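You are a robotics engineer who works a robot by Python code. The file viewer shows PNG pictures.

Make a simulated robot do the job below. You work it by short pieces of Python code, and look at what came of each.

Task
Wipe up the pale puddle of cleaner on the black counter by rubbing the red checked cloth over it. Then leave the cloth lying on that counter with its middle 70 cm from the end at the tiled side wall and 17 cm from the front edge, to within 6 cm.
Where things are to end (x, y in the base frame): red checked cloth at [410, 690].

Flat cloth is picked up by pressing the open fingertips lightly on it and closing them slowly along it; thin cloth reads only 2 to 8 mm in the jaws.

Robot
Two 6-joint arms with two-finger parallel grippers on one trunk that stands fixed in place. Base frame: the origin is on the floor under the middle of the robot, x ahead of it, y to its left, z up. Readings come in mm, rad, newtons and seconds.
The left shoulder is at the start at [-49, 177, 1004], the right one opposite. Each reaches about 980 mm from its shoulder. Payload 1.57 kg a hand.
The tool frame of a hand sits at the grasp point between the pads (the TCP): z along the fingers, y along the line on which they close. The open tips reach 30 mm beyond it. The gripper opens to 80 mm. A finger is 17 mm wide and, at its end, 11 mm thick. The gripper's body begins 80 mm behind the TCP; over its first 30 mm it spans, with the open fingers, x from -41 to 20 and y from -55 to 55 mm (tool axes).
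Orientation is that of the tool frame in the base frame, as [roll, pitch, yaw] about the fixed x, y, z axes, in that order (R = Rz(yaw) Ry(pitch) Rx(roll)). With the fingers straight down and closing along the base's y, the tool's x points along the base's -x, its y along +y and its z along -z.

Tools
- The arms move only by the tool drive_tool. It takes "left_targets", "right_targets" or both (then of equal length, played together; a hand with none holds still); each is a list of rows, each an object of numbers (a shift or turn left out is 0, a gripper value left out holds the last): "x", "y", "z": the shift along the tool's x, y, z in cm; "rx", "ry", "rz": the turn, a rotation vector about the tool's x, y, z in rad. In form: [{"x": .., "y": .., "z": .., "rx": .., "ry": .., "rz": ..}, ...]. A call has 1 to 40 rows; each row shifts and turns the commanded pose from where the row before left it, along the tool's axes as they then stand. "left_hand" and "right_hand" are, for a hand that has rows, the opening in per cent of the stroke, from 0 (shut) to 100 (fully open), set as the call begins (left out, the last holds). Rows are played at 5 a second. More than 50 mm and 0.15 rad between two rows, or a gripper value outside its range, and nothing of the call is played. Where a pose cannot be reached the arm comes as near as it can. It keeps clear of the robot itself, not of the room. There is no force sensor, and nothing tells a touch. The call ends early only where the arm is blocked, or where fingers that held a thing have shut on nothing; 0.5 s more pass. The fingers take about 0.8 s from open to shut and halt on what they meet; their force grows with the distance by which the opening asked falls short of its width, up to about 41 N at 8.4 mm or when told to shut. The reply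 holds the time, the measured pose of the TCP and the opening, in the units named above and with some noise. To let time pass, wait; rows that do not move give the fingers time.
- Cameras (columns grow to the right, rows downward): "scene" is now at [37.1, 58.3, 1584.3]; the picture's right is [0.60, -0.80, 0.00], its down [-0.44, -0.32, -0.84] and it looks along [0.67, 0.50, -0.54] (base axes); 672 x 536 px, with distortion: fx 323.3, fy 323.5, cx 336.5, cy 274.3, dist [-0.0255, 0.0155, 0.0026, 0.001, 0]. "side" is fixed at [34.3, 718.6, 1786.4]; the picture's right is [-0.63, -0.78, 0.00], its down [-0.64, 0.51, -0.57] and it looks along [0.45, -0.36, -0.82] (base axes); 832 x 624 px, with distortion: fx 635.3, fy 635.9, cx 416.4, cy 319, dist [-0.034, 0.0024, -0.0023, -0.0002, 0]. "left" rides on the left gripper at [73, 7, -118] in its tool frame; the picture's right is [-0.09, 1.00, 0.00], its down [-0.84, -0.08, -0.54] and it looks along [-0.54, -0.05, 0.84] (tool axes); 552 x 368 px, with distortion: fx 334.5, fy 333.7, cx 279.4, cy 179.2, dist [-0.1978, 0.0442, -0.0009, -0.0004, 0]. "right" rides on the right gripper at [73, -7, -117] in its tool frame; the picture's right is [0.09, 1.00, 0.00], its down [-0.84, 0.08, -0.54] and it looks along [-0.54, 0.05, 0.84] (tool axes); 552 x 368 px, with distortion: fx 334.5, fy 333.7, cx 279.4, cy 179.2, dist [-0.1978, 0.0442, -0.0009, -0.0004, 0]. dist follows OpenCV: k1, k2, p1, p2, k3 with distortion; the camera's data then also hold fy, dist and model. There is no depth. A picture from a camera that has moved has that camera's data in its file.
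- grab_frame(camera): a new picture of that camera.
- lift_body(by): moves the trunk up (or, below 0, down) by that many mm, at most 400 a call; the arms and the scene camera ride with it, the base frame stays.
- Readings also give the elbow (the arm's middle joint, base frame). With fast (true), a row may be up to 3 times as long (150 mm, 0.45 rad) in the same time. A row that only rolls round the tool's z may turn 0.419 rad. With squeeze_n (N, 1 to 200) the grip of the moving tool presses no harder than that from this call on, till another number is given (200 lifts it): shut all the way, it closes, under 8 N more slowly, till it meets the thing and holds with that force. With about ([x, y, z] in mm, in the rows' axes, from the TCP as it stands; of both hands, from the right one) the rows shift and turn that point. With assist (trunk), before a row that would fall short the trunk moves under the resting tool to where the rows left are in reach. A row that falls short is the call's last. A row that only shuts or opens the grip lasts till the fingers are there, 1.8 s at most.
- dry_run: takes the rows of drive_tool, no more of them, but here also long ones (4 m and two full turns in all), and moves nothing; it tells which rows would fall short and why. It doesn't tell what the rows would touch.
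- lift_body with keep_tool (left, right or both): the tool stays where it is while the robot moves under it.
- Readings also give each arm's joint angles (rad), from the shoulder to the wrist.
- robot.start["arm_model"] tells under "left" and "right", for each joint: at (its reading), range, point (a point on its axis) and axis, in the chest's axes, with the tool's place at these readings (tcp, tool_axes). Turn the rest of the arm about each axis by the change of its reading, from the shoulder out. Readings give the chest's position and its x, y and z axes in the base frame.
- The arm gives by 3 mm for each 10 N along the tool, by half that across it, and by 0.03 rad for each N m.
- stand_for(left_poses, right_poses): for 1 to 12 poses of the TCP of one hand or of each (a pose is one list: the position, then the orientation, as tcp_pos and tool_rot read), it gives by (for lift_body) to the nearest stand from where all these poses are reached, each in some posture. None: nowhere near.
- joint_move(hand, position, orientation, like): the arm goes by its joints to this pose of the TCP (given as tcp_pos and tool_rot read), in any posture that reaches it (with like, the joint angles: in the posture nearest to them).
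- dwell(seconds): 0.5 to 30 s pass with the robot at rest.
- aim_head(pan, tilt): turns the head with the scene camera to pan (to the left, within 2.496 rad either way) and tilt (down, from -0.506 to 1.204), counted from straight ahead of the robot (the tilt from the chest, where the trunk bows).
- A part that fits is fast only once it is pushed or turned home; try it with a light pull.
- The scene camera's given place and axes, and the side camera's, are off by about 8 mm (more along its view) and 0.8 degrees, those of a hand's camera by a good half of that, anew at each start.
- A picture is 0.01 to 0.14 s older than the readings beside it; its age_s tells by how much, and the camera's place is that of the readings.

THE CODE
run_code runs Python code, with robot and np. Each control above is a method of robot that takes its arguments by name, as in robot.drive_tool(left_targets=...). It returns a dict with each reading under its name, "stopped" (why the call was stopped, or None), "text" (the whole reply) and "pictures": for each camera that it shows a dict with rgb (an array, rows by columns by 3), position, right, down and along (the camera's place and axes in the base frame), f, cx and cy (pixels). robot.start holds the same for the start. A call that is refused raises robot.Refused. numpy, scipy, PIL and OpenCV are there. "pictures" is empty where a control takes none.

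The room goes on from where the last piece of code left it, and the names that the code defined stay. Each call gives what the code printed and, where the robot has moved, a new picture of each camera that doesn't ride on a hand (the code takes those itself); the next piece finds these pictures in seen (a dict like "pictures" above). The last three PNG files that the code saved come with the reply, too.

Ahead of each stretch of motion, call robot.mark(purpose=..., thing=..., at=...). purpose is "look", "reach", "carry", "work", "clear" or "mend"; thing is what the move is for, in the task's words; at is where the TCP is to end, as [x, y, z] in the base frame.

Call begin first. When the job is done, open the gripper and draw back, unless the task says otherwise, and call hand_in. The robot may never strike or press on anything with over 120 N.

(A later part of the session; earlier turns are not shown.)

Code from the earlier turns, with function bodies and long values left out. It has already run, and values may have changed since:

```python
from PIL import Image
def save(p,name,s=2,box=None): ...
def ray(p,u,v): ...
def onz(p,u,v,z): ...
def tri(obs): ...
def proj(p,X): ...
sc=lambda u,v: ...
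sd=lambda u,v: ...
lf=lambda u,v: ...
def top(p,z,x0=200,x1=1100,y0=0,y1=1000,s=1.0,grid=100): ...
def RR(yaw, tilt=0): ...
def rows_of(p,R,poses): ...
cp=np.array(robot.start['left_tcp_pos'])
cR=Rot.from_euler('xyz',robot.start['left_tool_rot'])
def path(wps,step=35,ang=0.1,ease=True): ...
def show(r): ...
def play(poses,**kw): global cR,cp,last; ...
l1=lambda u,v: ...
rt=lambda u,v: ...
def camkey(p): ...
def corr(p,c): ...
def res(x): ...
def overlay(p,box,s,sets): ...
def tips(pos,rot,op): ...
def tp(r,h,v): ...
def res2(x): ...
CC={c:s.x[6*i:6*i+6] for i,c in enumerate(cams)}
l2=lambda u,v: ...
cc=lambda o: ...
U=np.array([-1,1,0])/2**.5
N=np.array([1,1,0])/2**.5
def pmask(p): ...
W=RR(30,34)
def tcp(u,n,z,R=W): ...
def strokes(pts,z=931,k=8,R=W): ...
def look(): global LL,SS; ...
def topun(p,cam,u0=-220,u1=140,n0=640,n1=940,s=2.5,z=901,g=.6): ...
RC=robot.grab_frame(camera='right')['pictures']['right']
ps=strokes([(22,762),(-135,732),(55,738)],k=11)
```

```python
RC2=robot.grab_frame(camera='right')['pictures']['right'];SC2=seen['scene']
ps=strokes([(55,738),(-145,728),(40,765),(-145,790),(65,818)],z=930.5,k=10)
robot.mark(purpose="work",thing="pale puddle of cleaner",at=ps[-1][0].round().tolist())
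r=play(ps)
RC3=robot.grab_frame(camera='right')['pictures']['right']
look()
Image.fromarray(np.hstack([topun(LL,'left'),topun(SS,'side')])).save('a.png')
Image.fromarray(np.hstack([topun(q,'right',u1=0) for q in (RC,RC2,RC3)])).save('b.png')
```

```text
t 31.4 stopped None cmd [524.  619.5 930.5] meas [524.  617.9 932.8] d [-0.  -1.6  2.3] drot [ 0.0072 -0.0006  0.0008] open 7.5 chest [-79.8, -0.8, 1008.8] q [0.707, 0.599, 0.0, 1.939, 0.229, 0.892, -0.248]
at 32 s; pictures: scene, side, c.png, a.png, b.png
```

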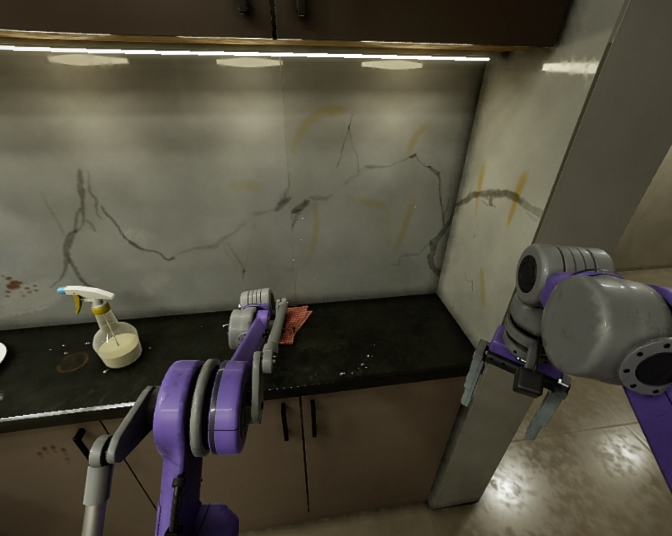

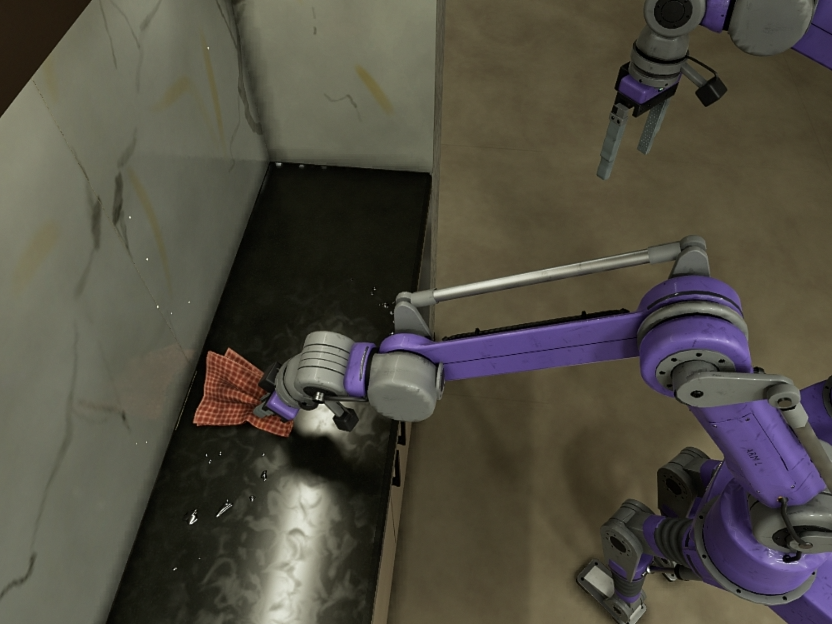

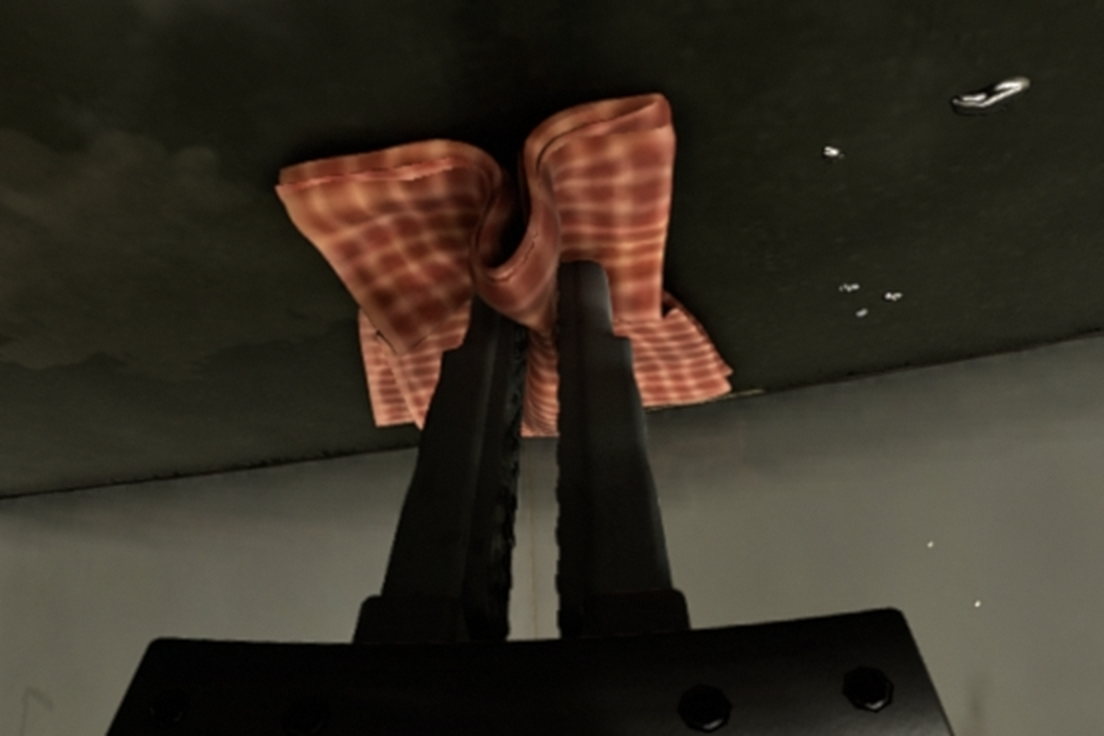

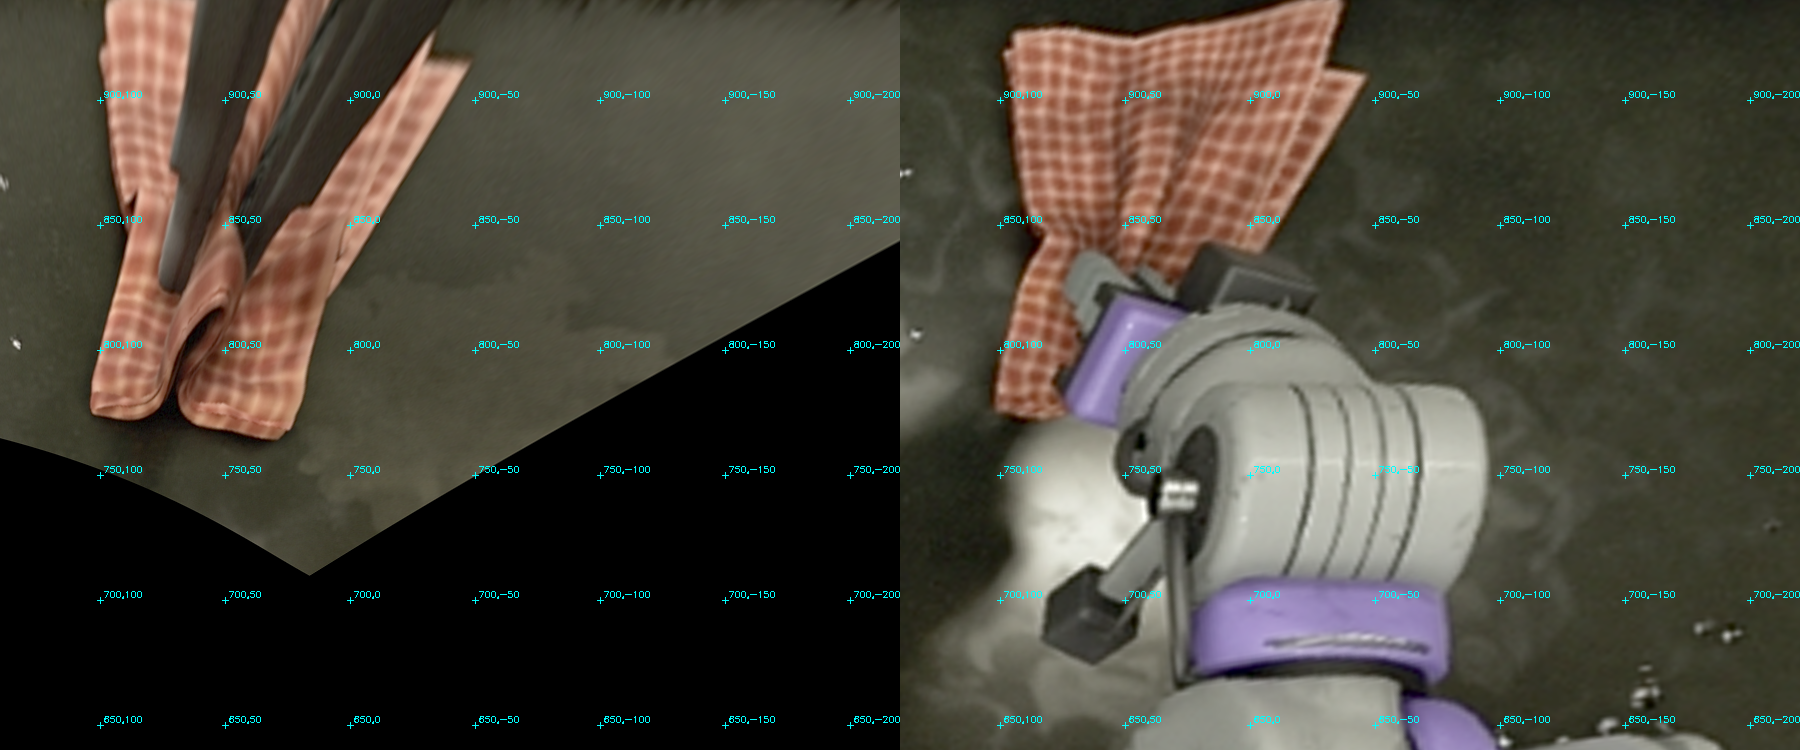

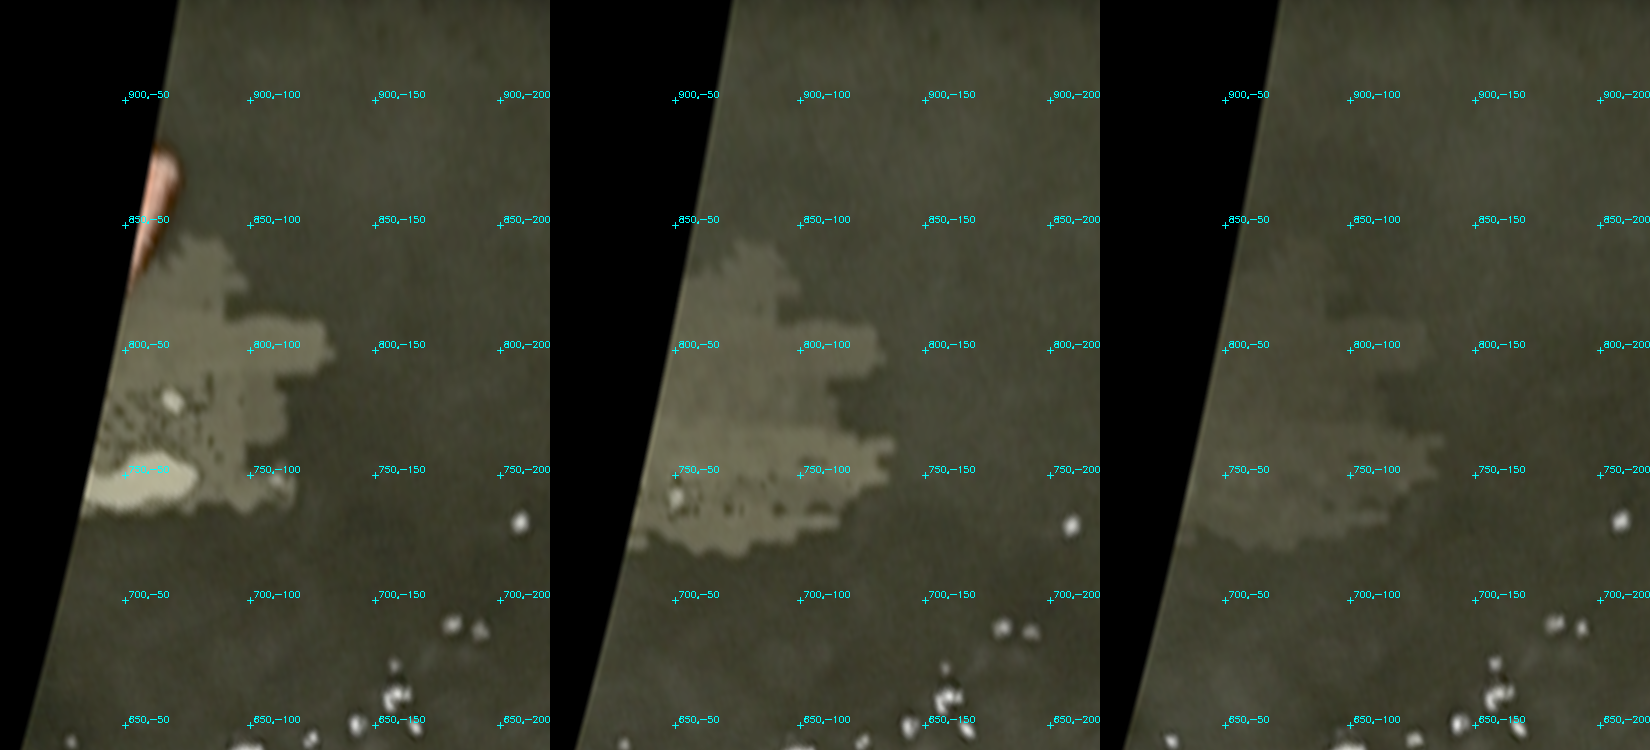

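```python
a=tcp(214,748,932)
ps=path([(tcp(90,806,948),W),(tcp(188,760,948),W),(a,W)],step=26)
d=robot.dry_run(left_targets=rows_of(cp,cR,ps));print(d['text'])
robot.mark(purpose="carry",thing="red checked cloth",at=a.round().tolist())
r=play(ps);look()
SC=robot.grab_frame(camera='scene')['pictures']['scene']
Image.fromarray(np.vstack([topun(SC,'scene',u1=320,n0=590),topun(SS,'side',u1=320,n0=590)])).save('a.png')
```

```text
every row is in reach
t 33.9 stopped None cmd [369.2 675.4 932. ] meas [369.2 674.1 934.3] d [ 0.  -1.3  2.3] drot [ 0.0042 -0.0046  0.0008] open 7.7 chest [-79.8, -1.5, 1009.6] q [0.981, 0.457, 0.0, 2.091, 0.422, 0.976, -0.571]
at 34 s; pictures: scene, side, c.png, b.png, a.png
```

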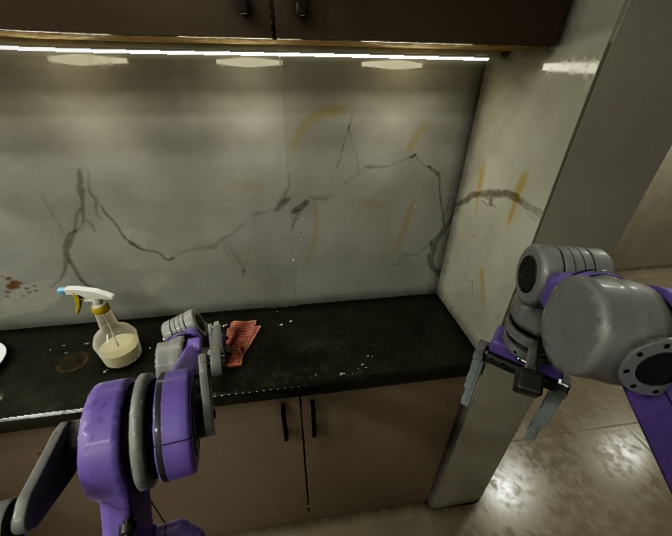

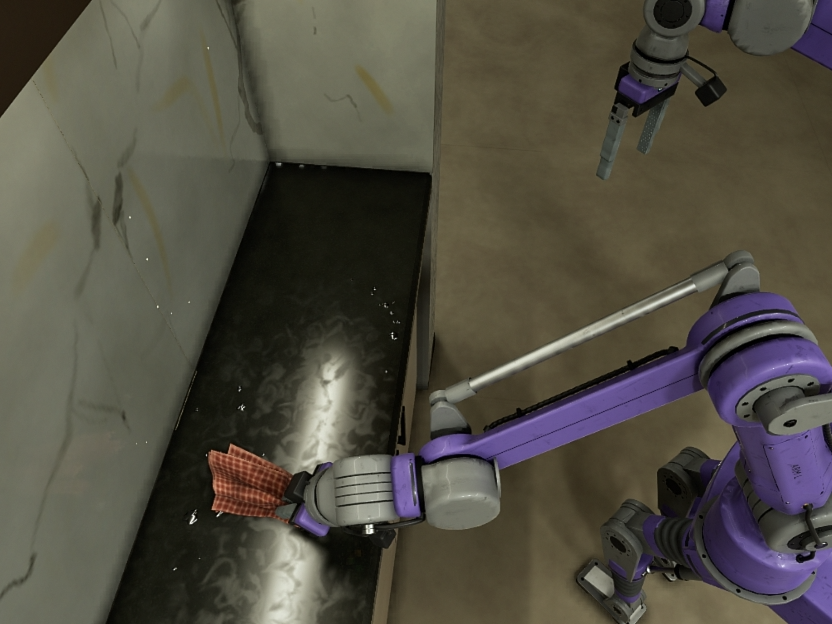

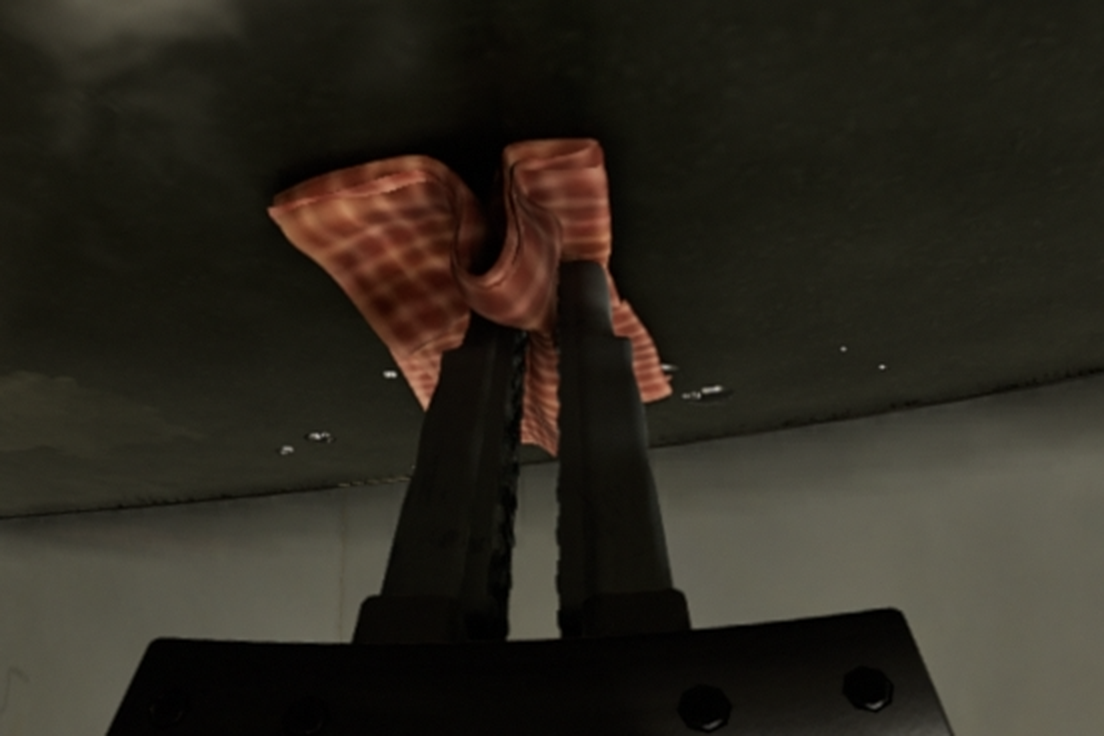

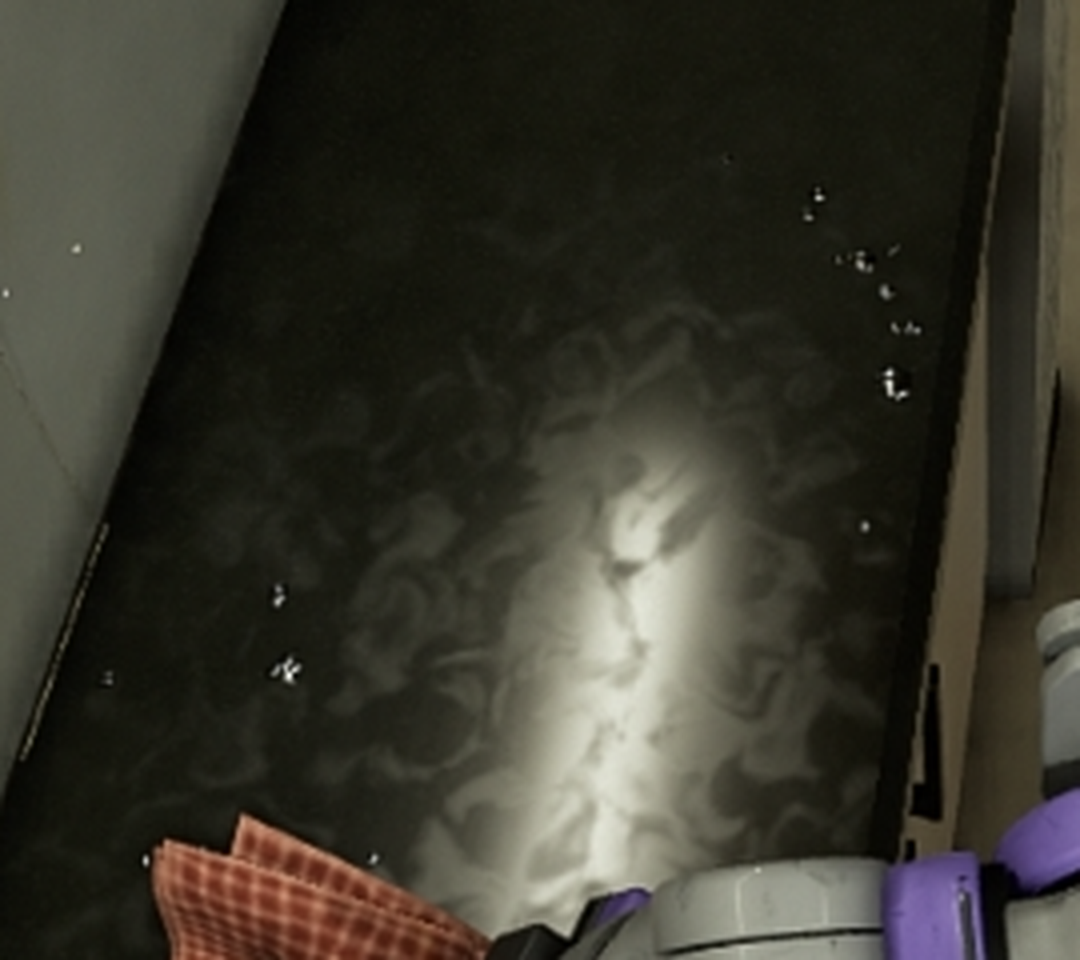

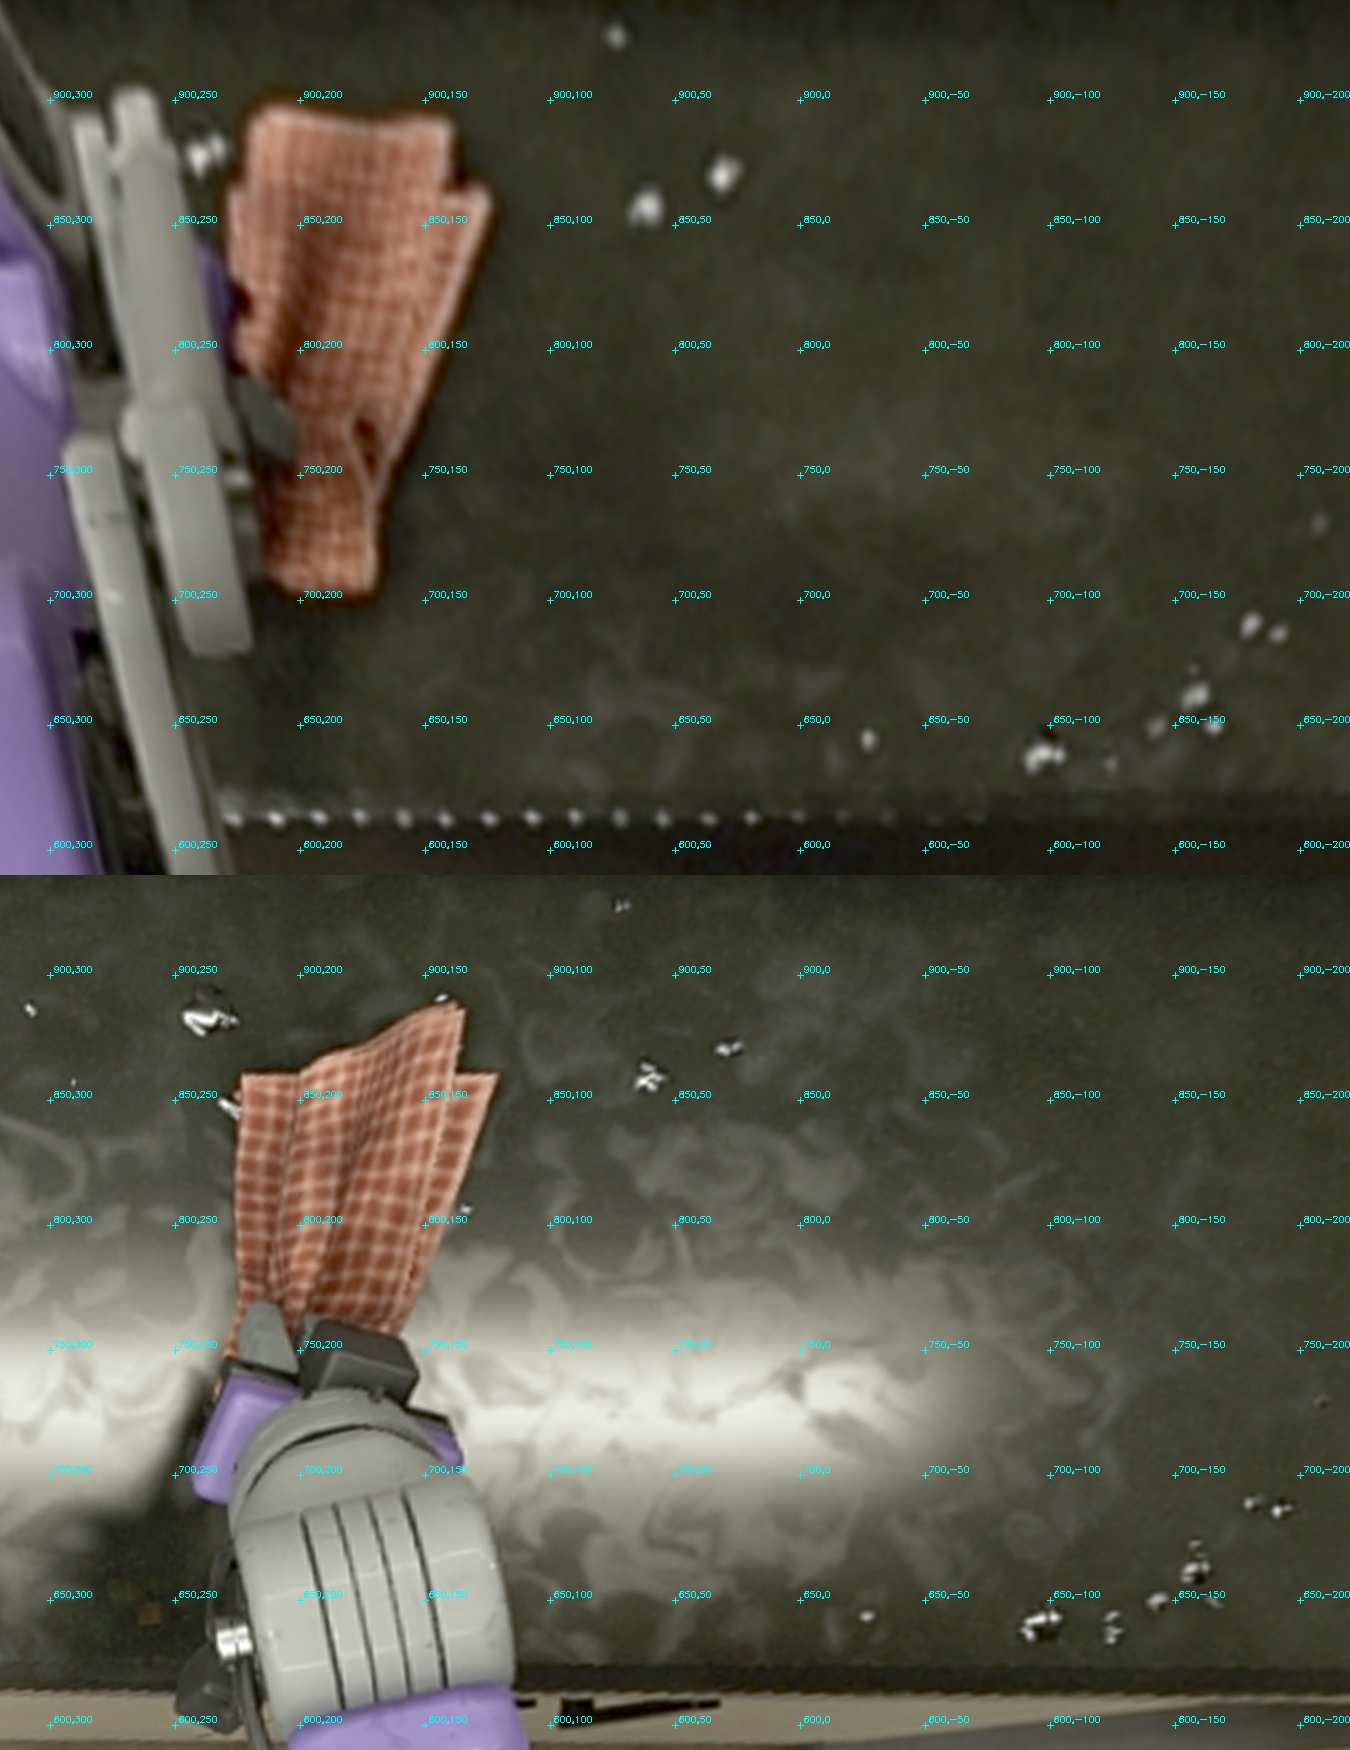

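```python
end=cp+[-65,-60,150]
robot.mark(purpose="clear",thing="red checked cloth",at=end.round().tolist())
r=play([(cp,W)],left_hand=75)
ps=path([(cp+[-8,-6,45],W),(end,RR(30,22))],step=32)
r=play(ps,left_hand=100);look()
SC=robot.grab_frame(camera='scene')['pictures']['scene']
Image.fromarray(np.vstack([topun(LL,'left',u1=320,n0=590,z=906),topun(SS,'side',u1=320,n0=590,z=906)])).save('a.png')
```

```text
t 34.8 stopped None cmd [369.2 675.4 932. ] meas [367.  675.4 931.3] d [-2.2  0.  -0.7] drot [ 0.004  -0.0066 -0.0008] open 59.3 chest [-79.3, -1.0, 1008.1] q [0.984, 0.459, 0.0, 2.098, 0.426, 0.976, -0.574]
t 36.9 stopped None cmd [ 304.2  615.4 1082. ] meas [ 304.4  616.3 1081.1] d [ 0.2  0.9 -0.9] drot [0.0016 0.004  0.    ] open 80.2 chest [-78.9, -0.8, 1008.1] q [1.025, 0.152, 0.0, 1.646, 0.311, 1.175, -0.552]
at 37 s; pictures: scene, side, c.png, b.png, a.png
```

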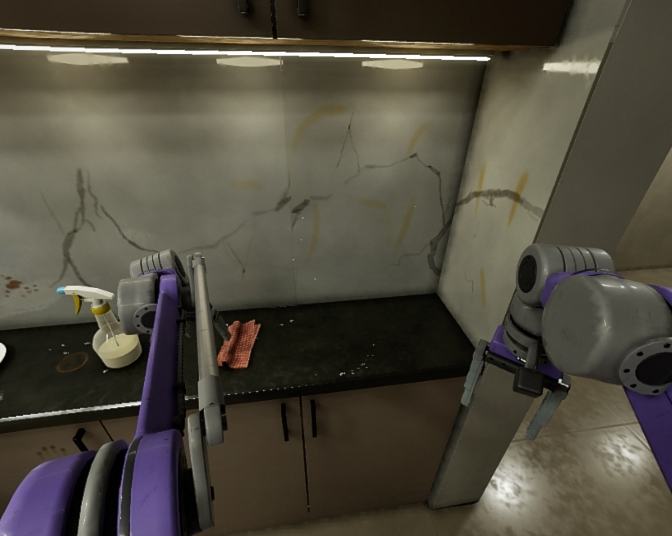

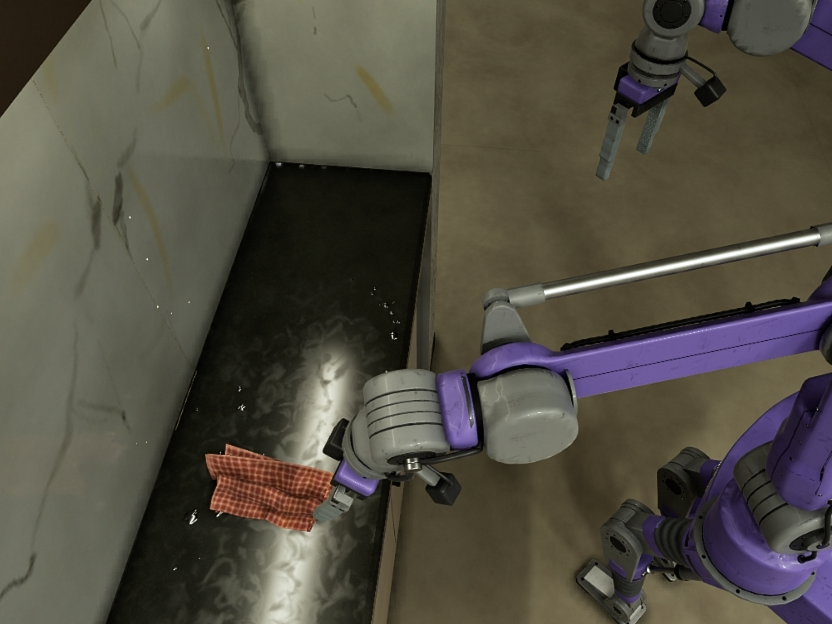

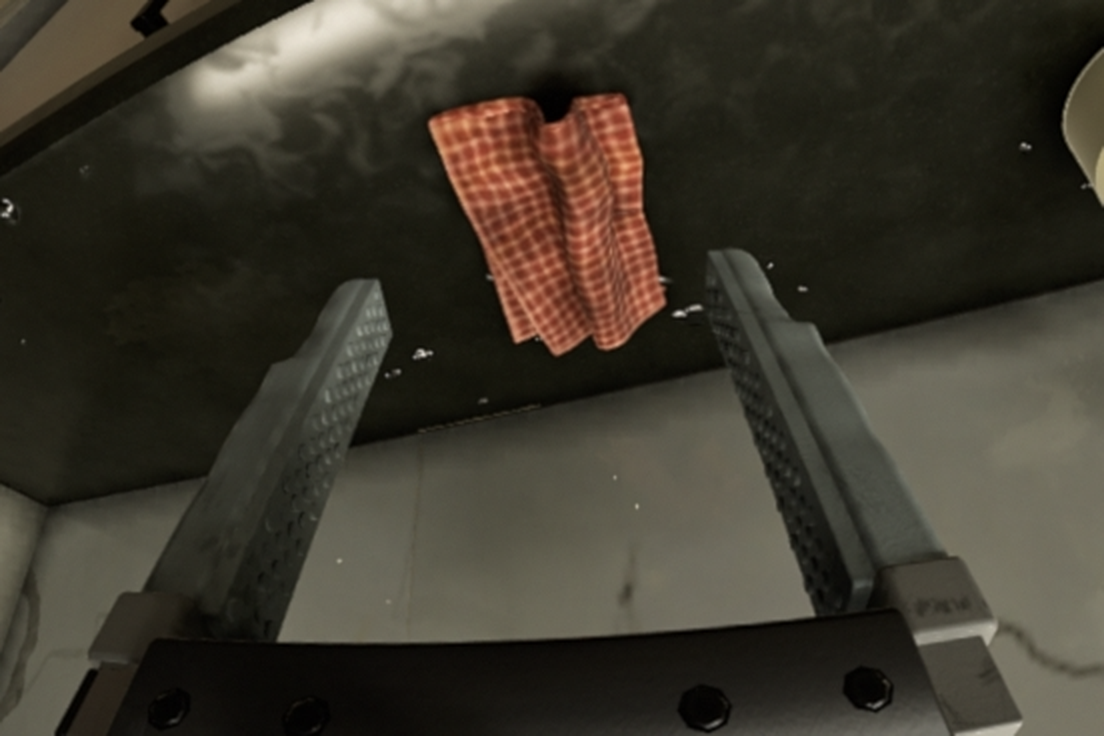

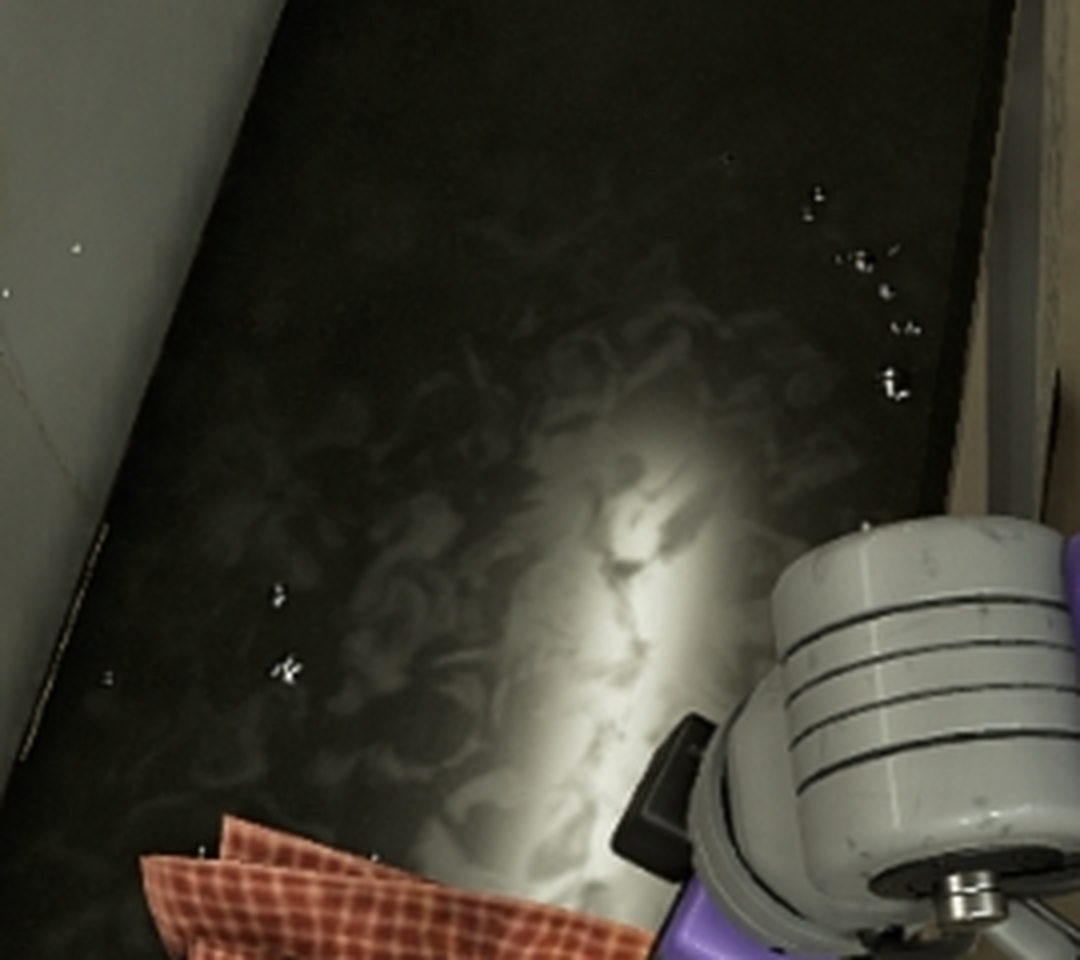

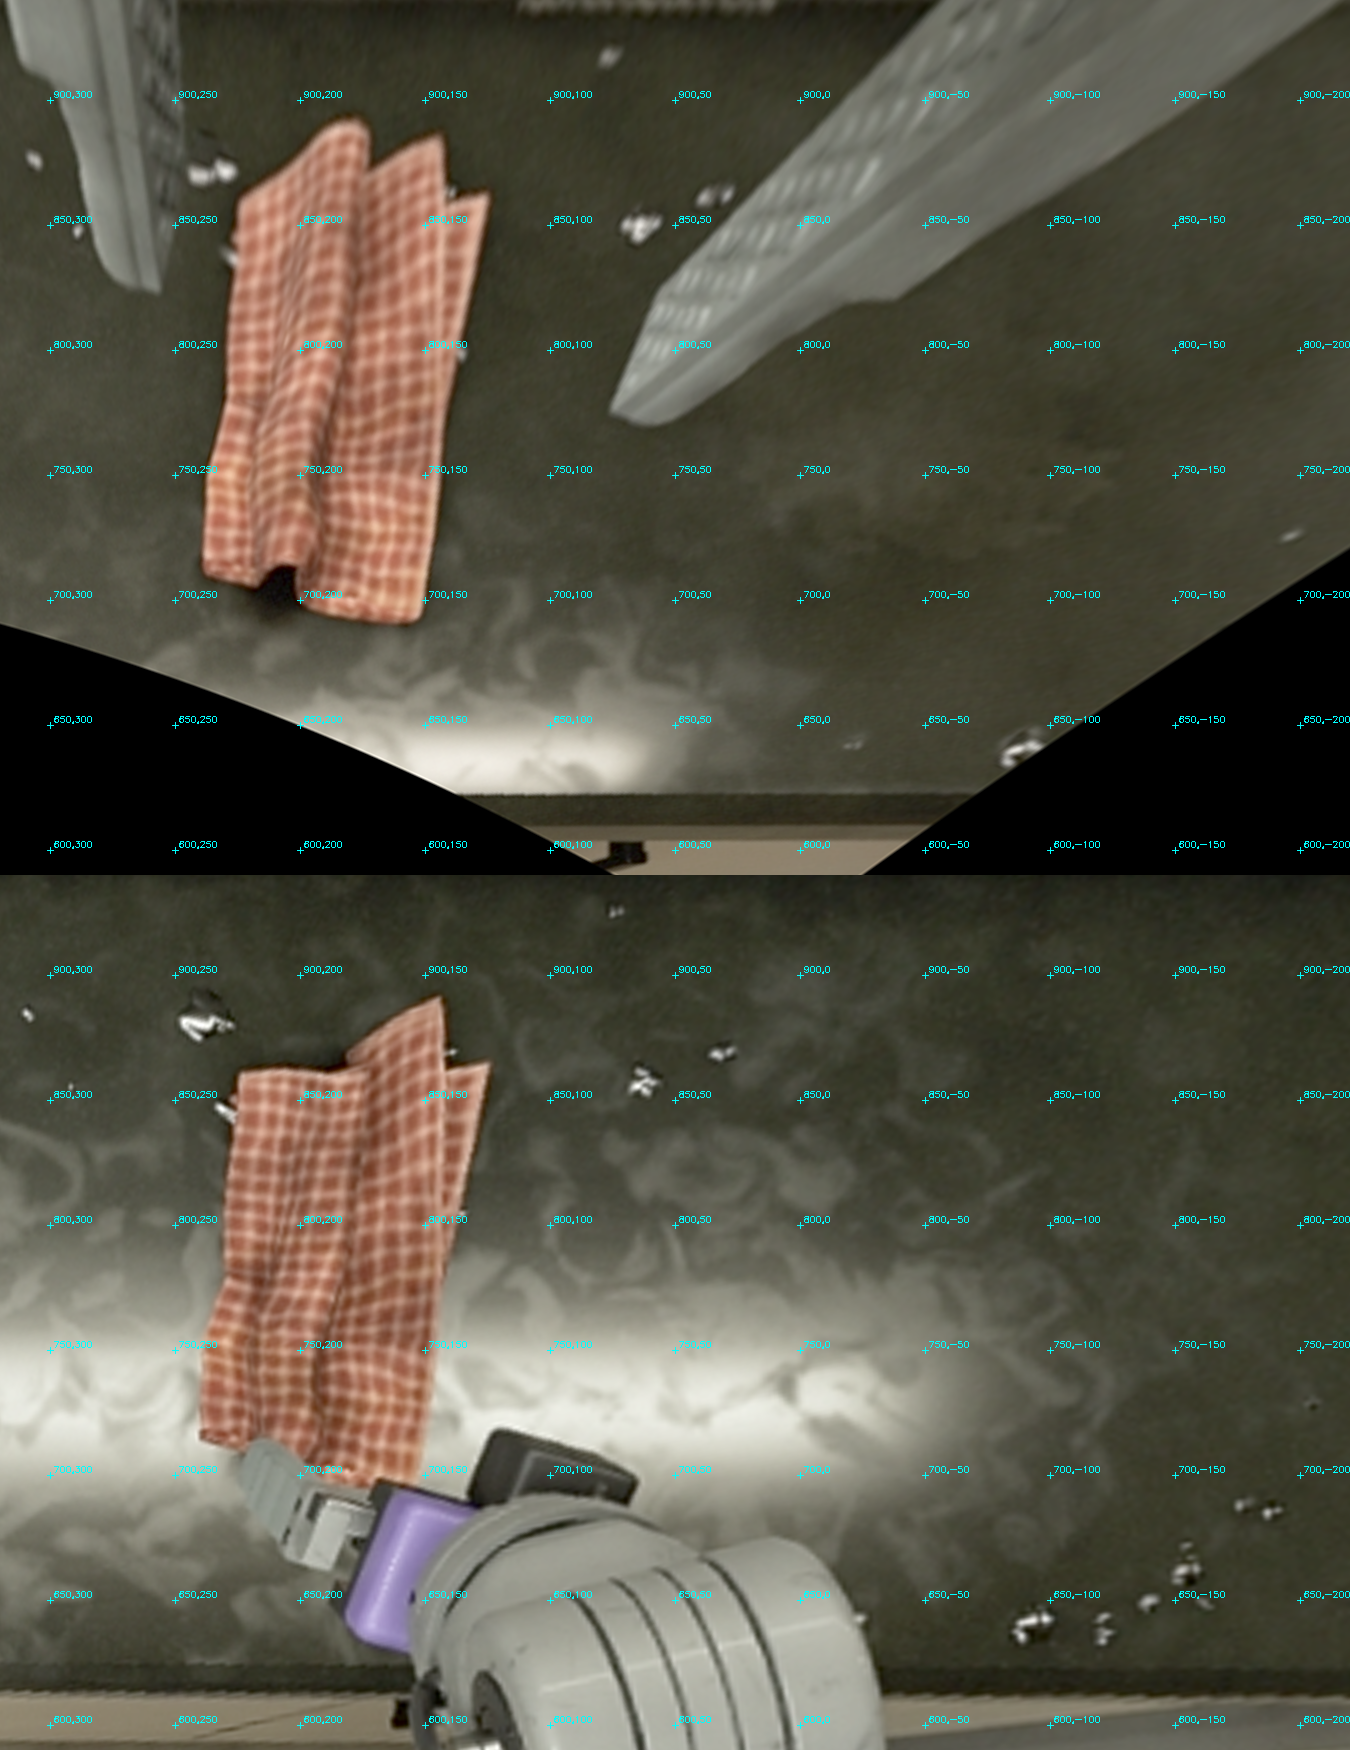

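```python
for p,c in((LL,'left'),(SS,'side')):
    im=top(corr(p,CC[c]),908,250,600,520,850,1,0).astype(int)
    i,j=np.nonzero((im[...,0]-im[...,1]>35)&(im[...,0]>im[...,2]+35));m=np.array([600-i.mean(),850-j.mean(),0])
    print(c,m[:2].round(),'off',np.hypot(m[0]-410,m[1]-690).round(),'from side wall',(m@U+498).round(),'from front',(m@N-616).round())
```

```text
left [427. 688.] off 17.0 from side wall 682.0 from front 172.0
side [427. 688.] off 17.0 from side wall 683.0 from front 172.0
at 37 s; pictures: none, as the robot has not moved
```

Request:
hand_in()

```text
Handed in.
```

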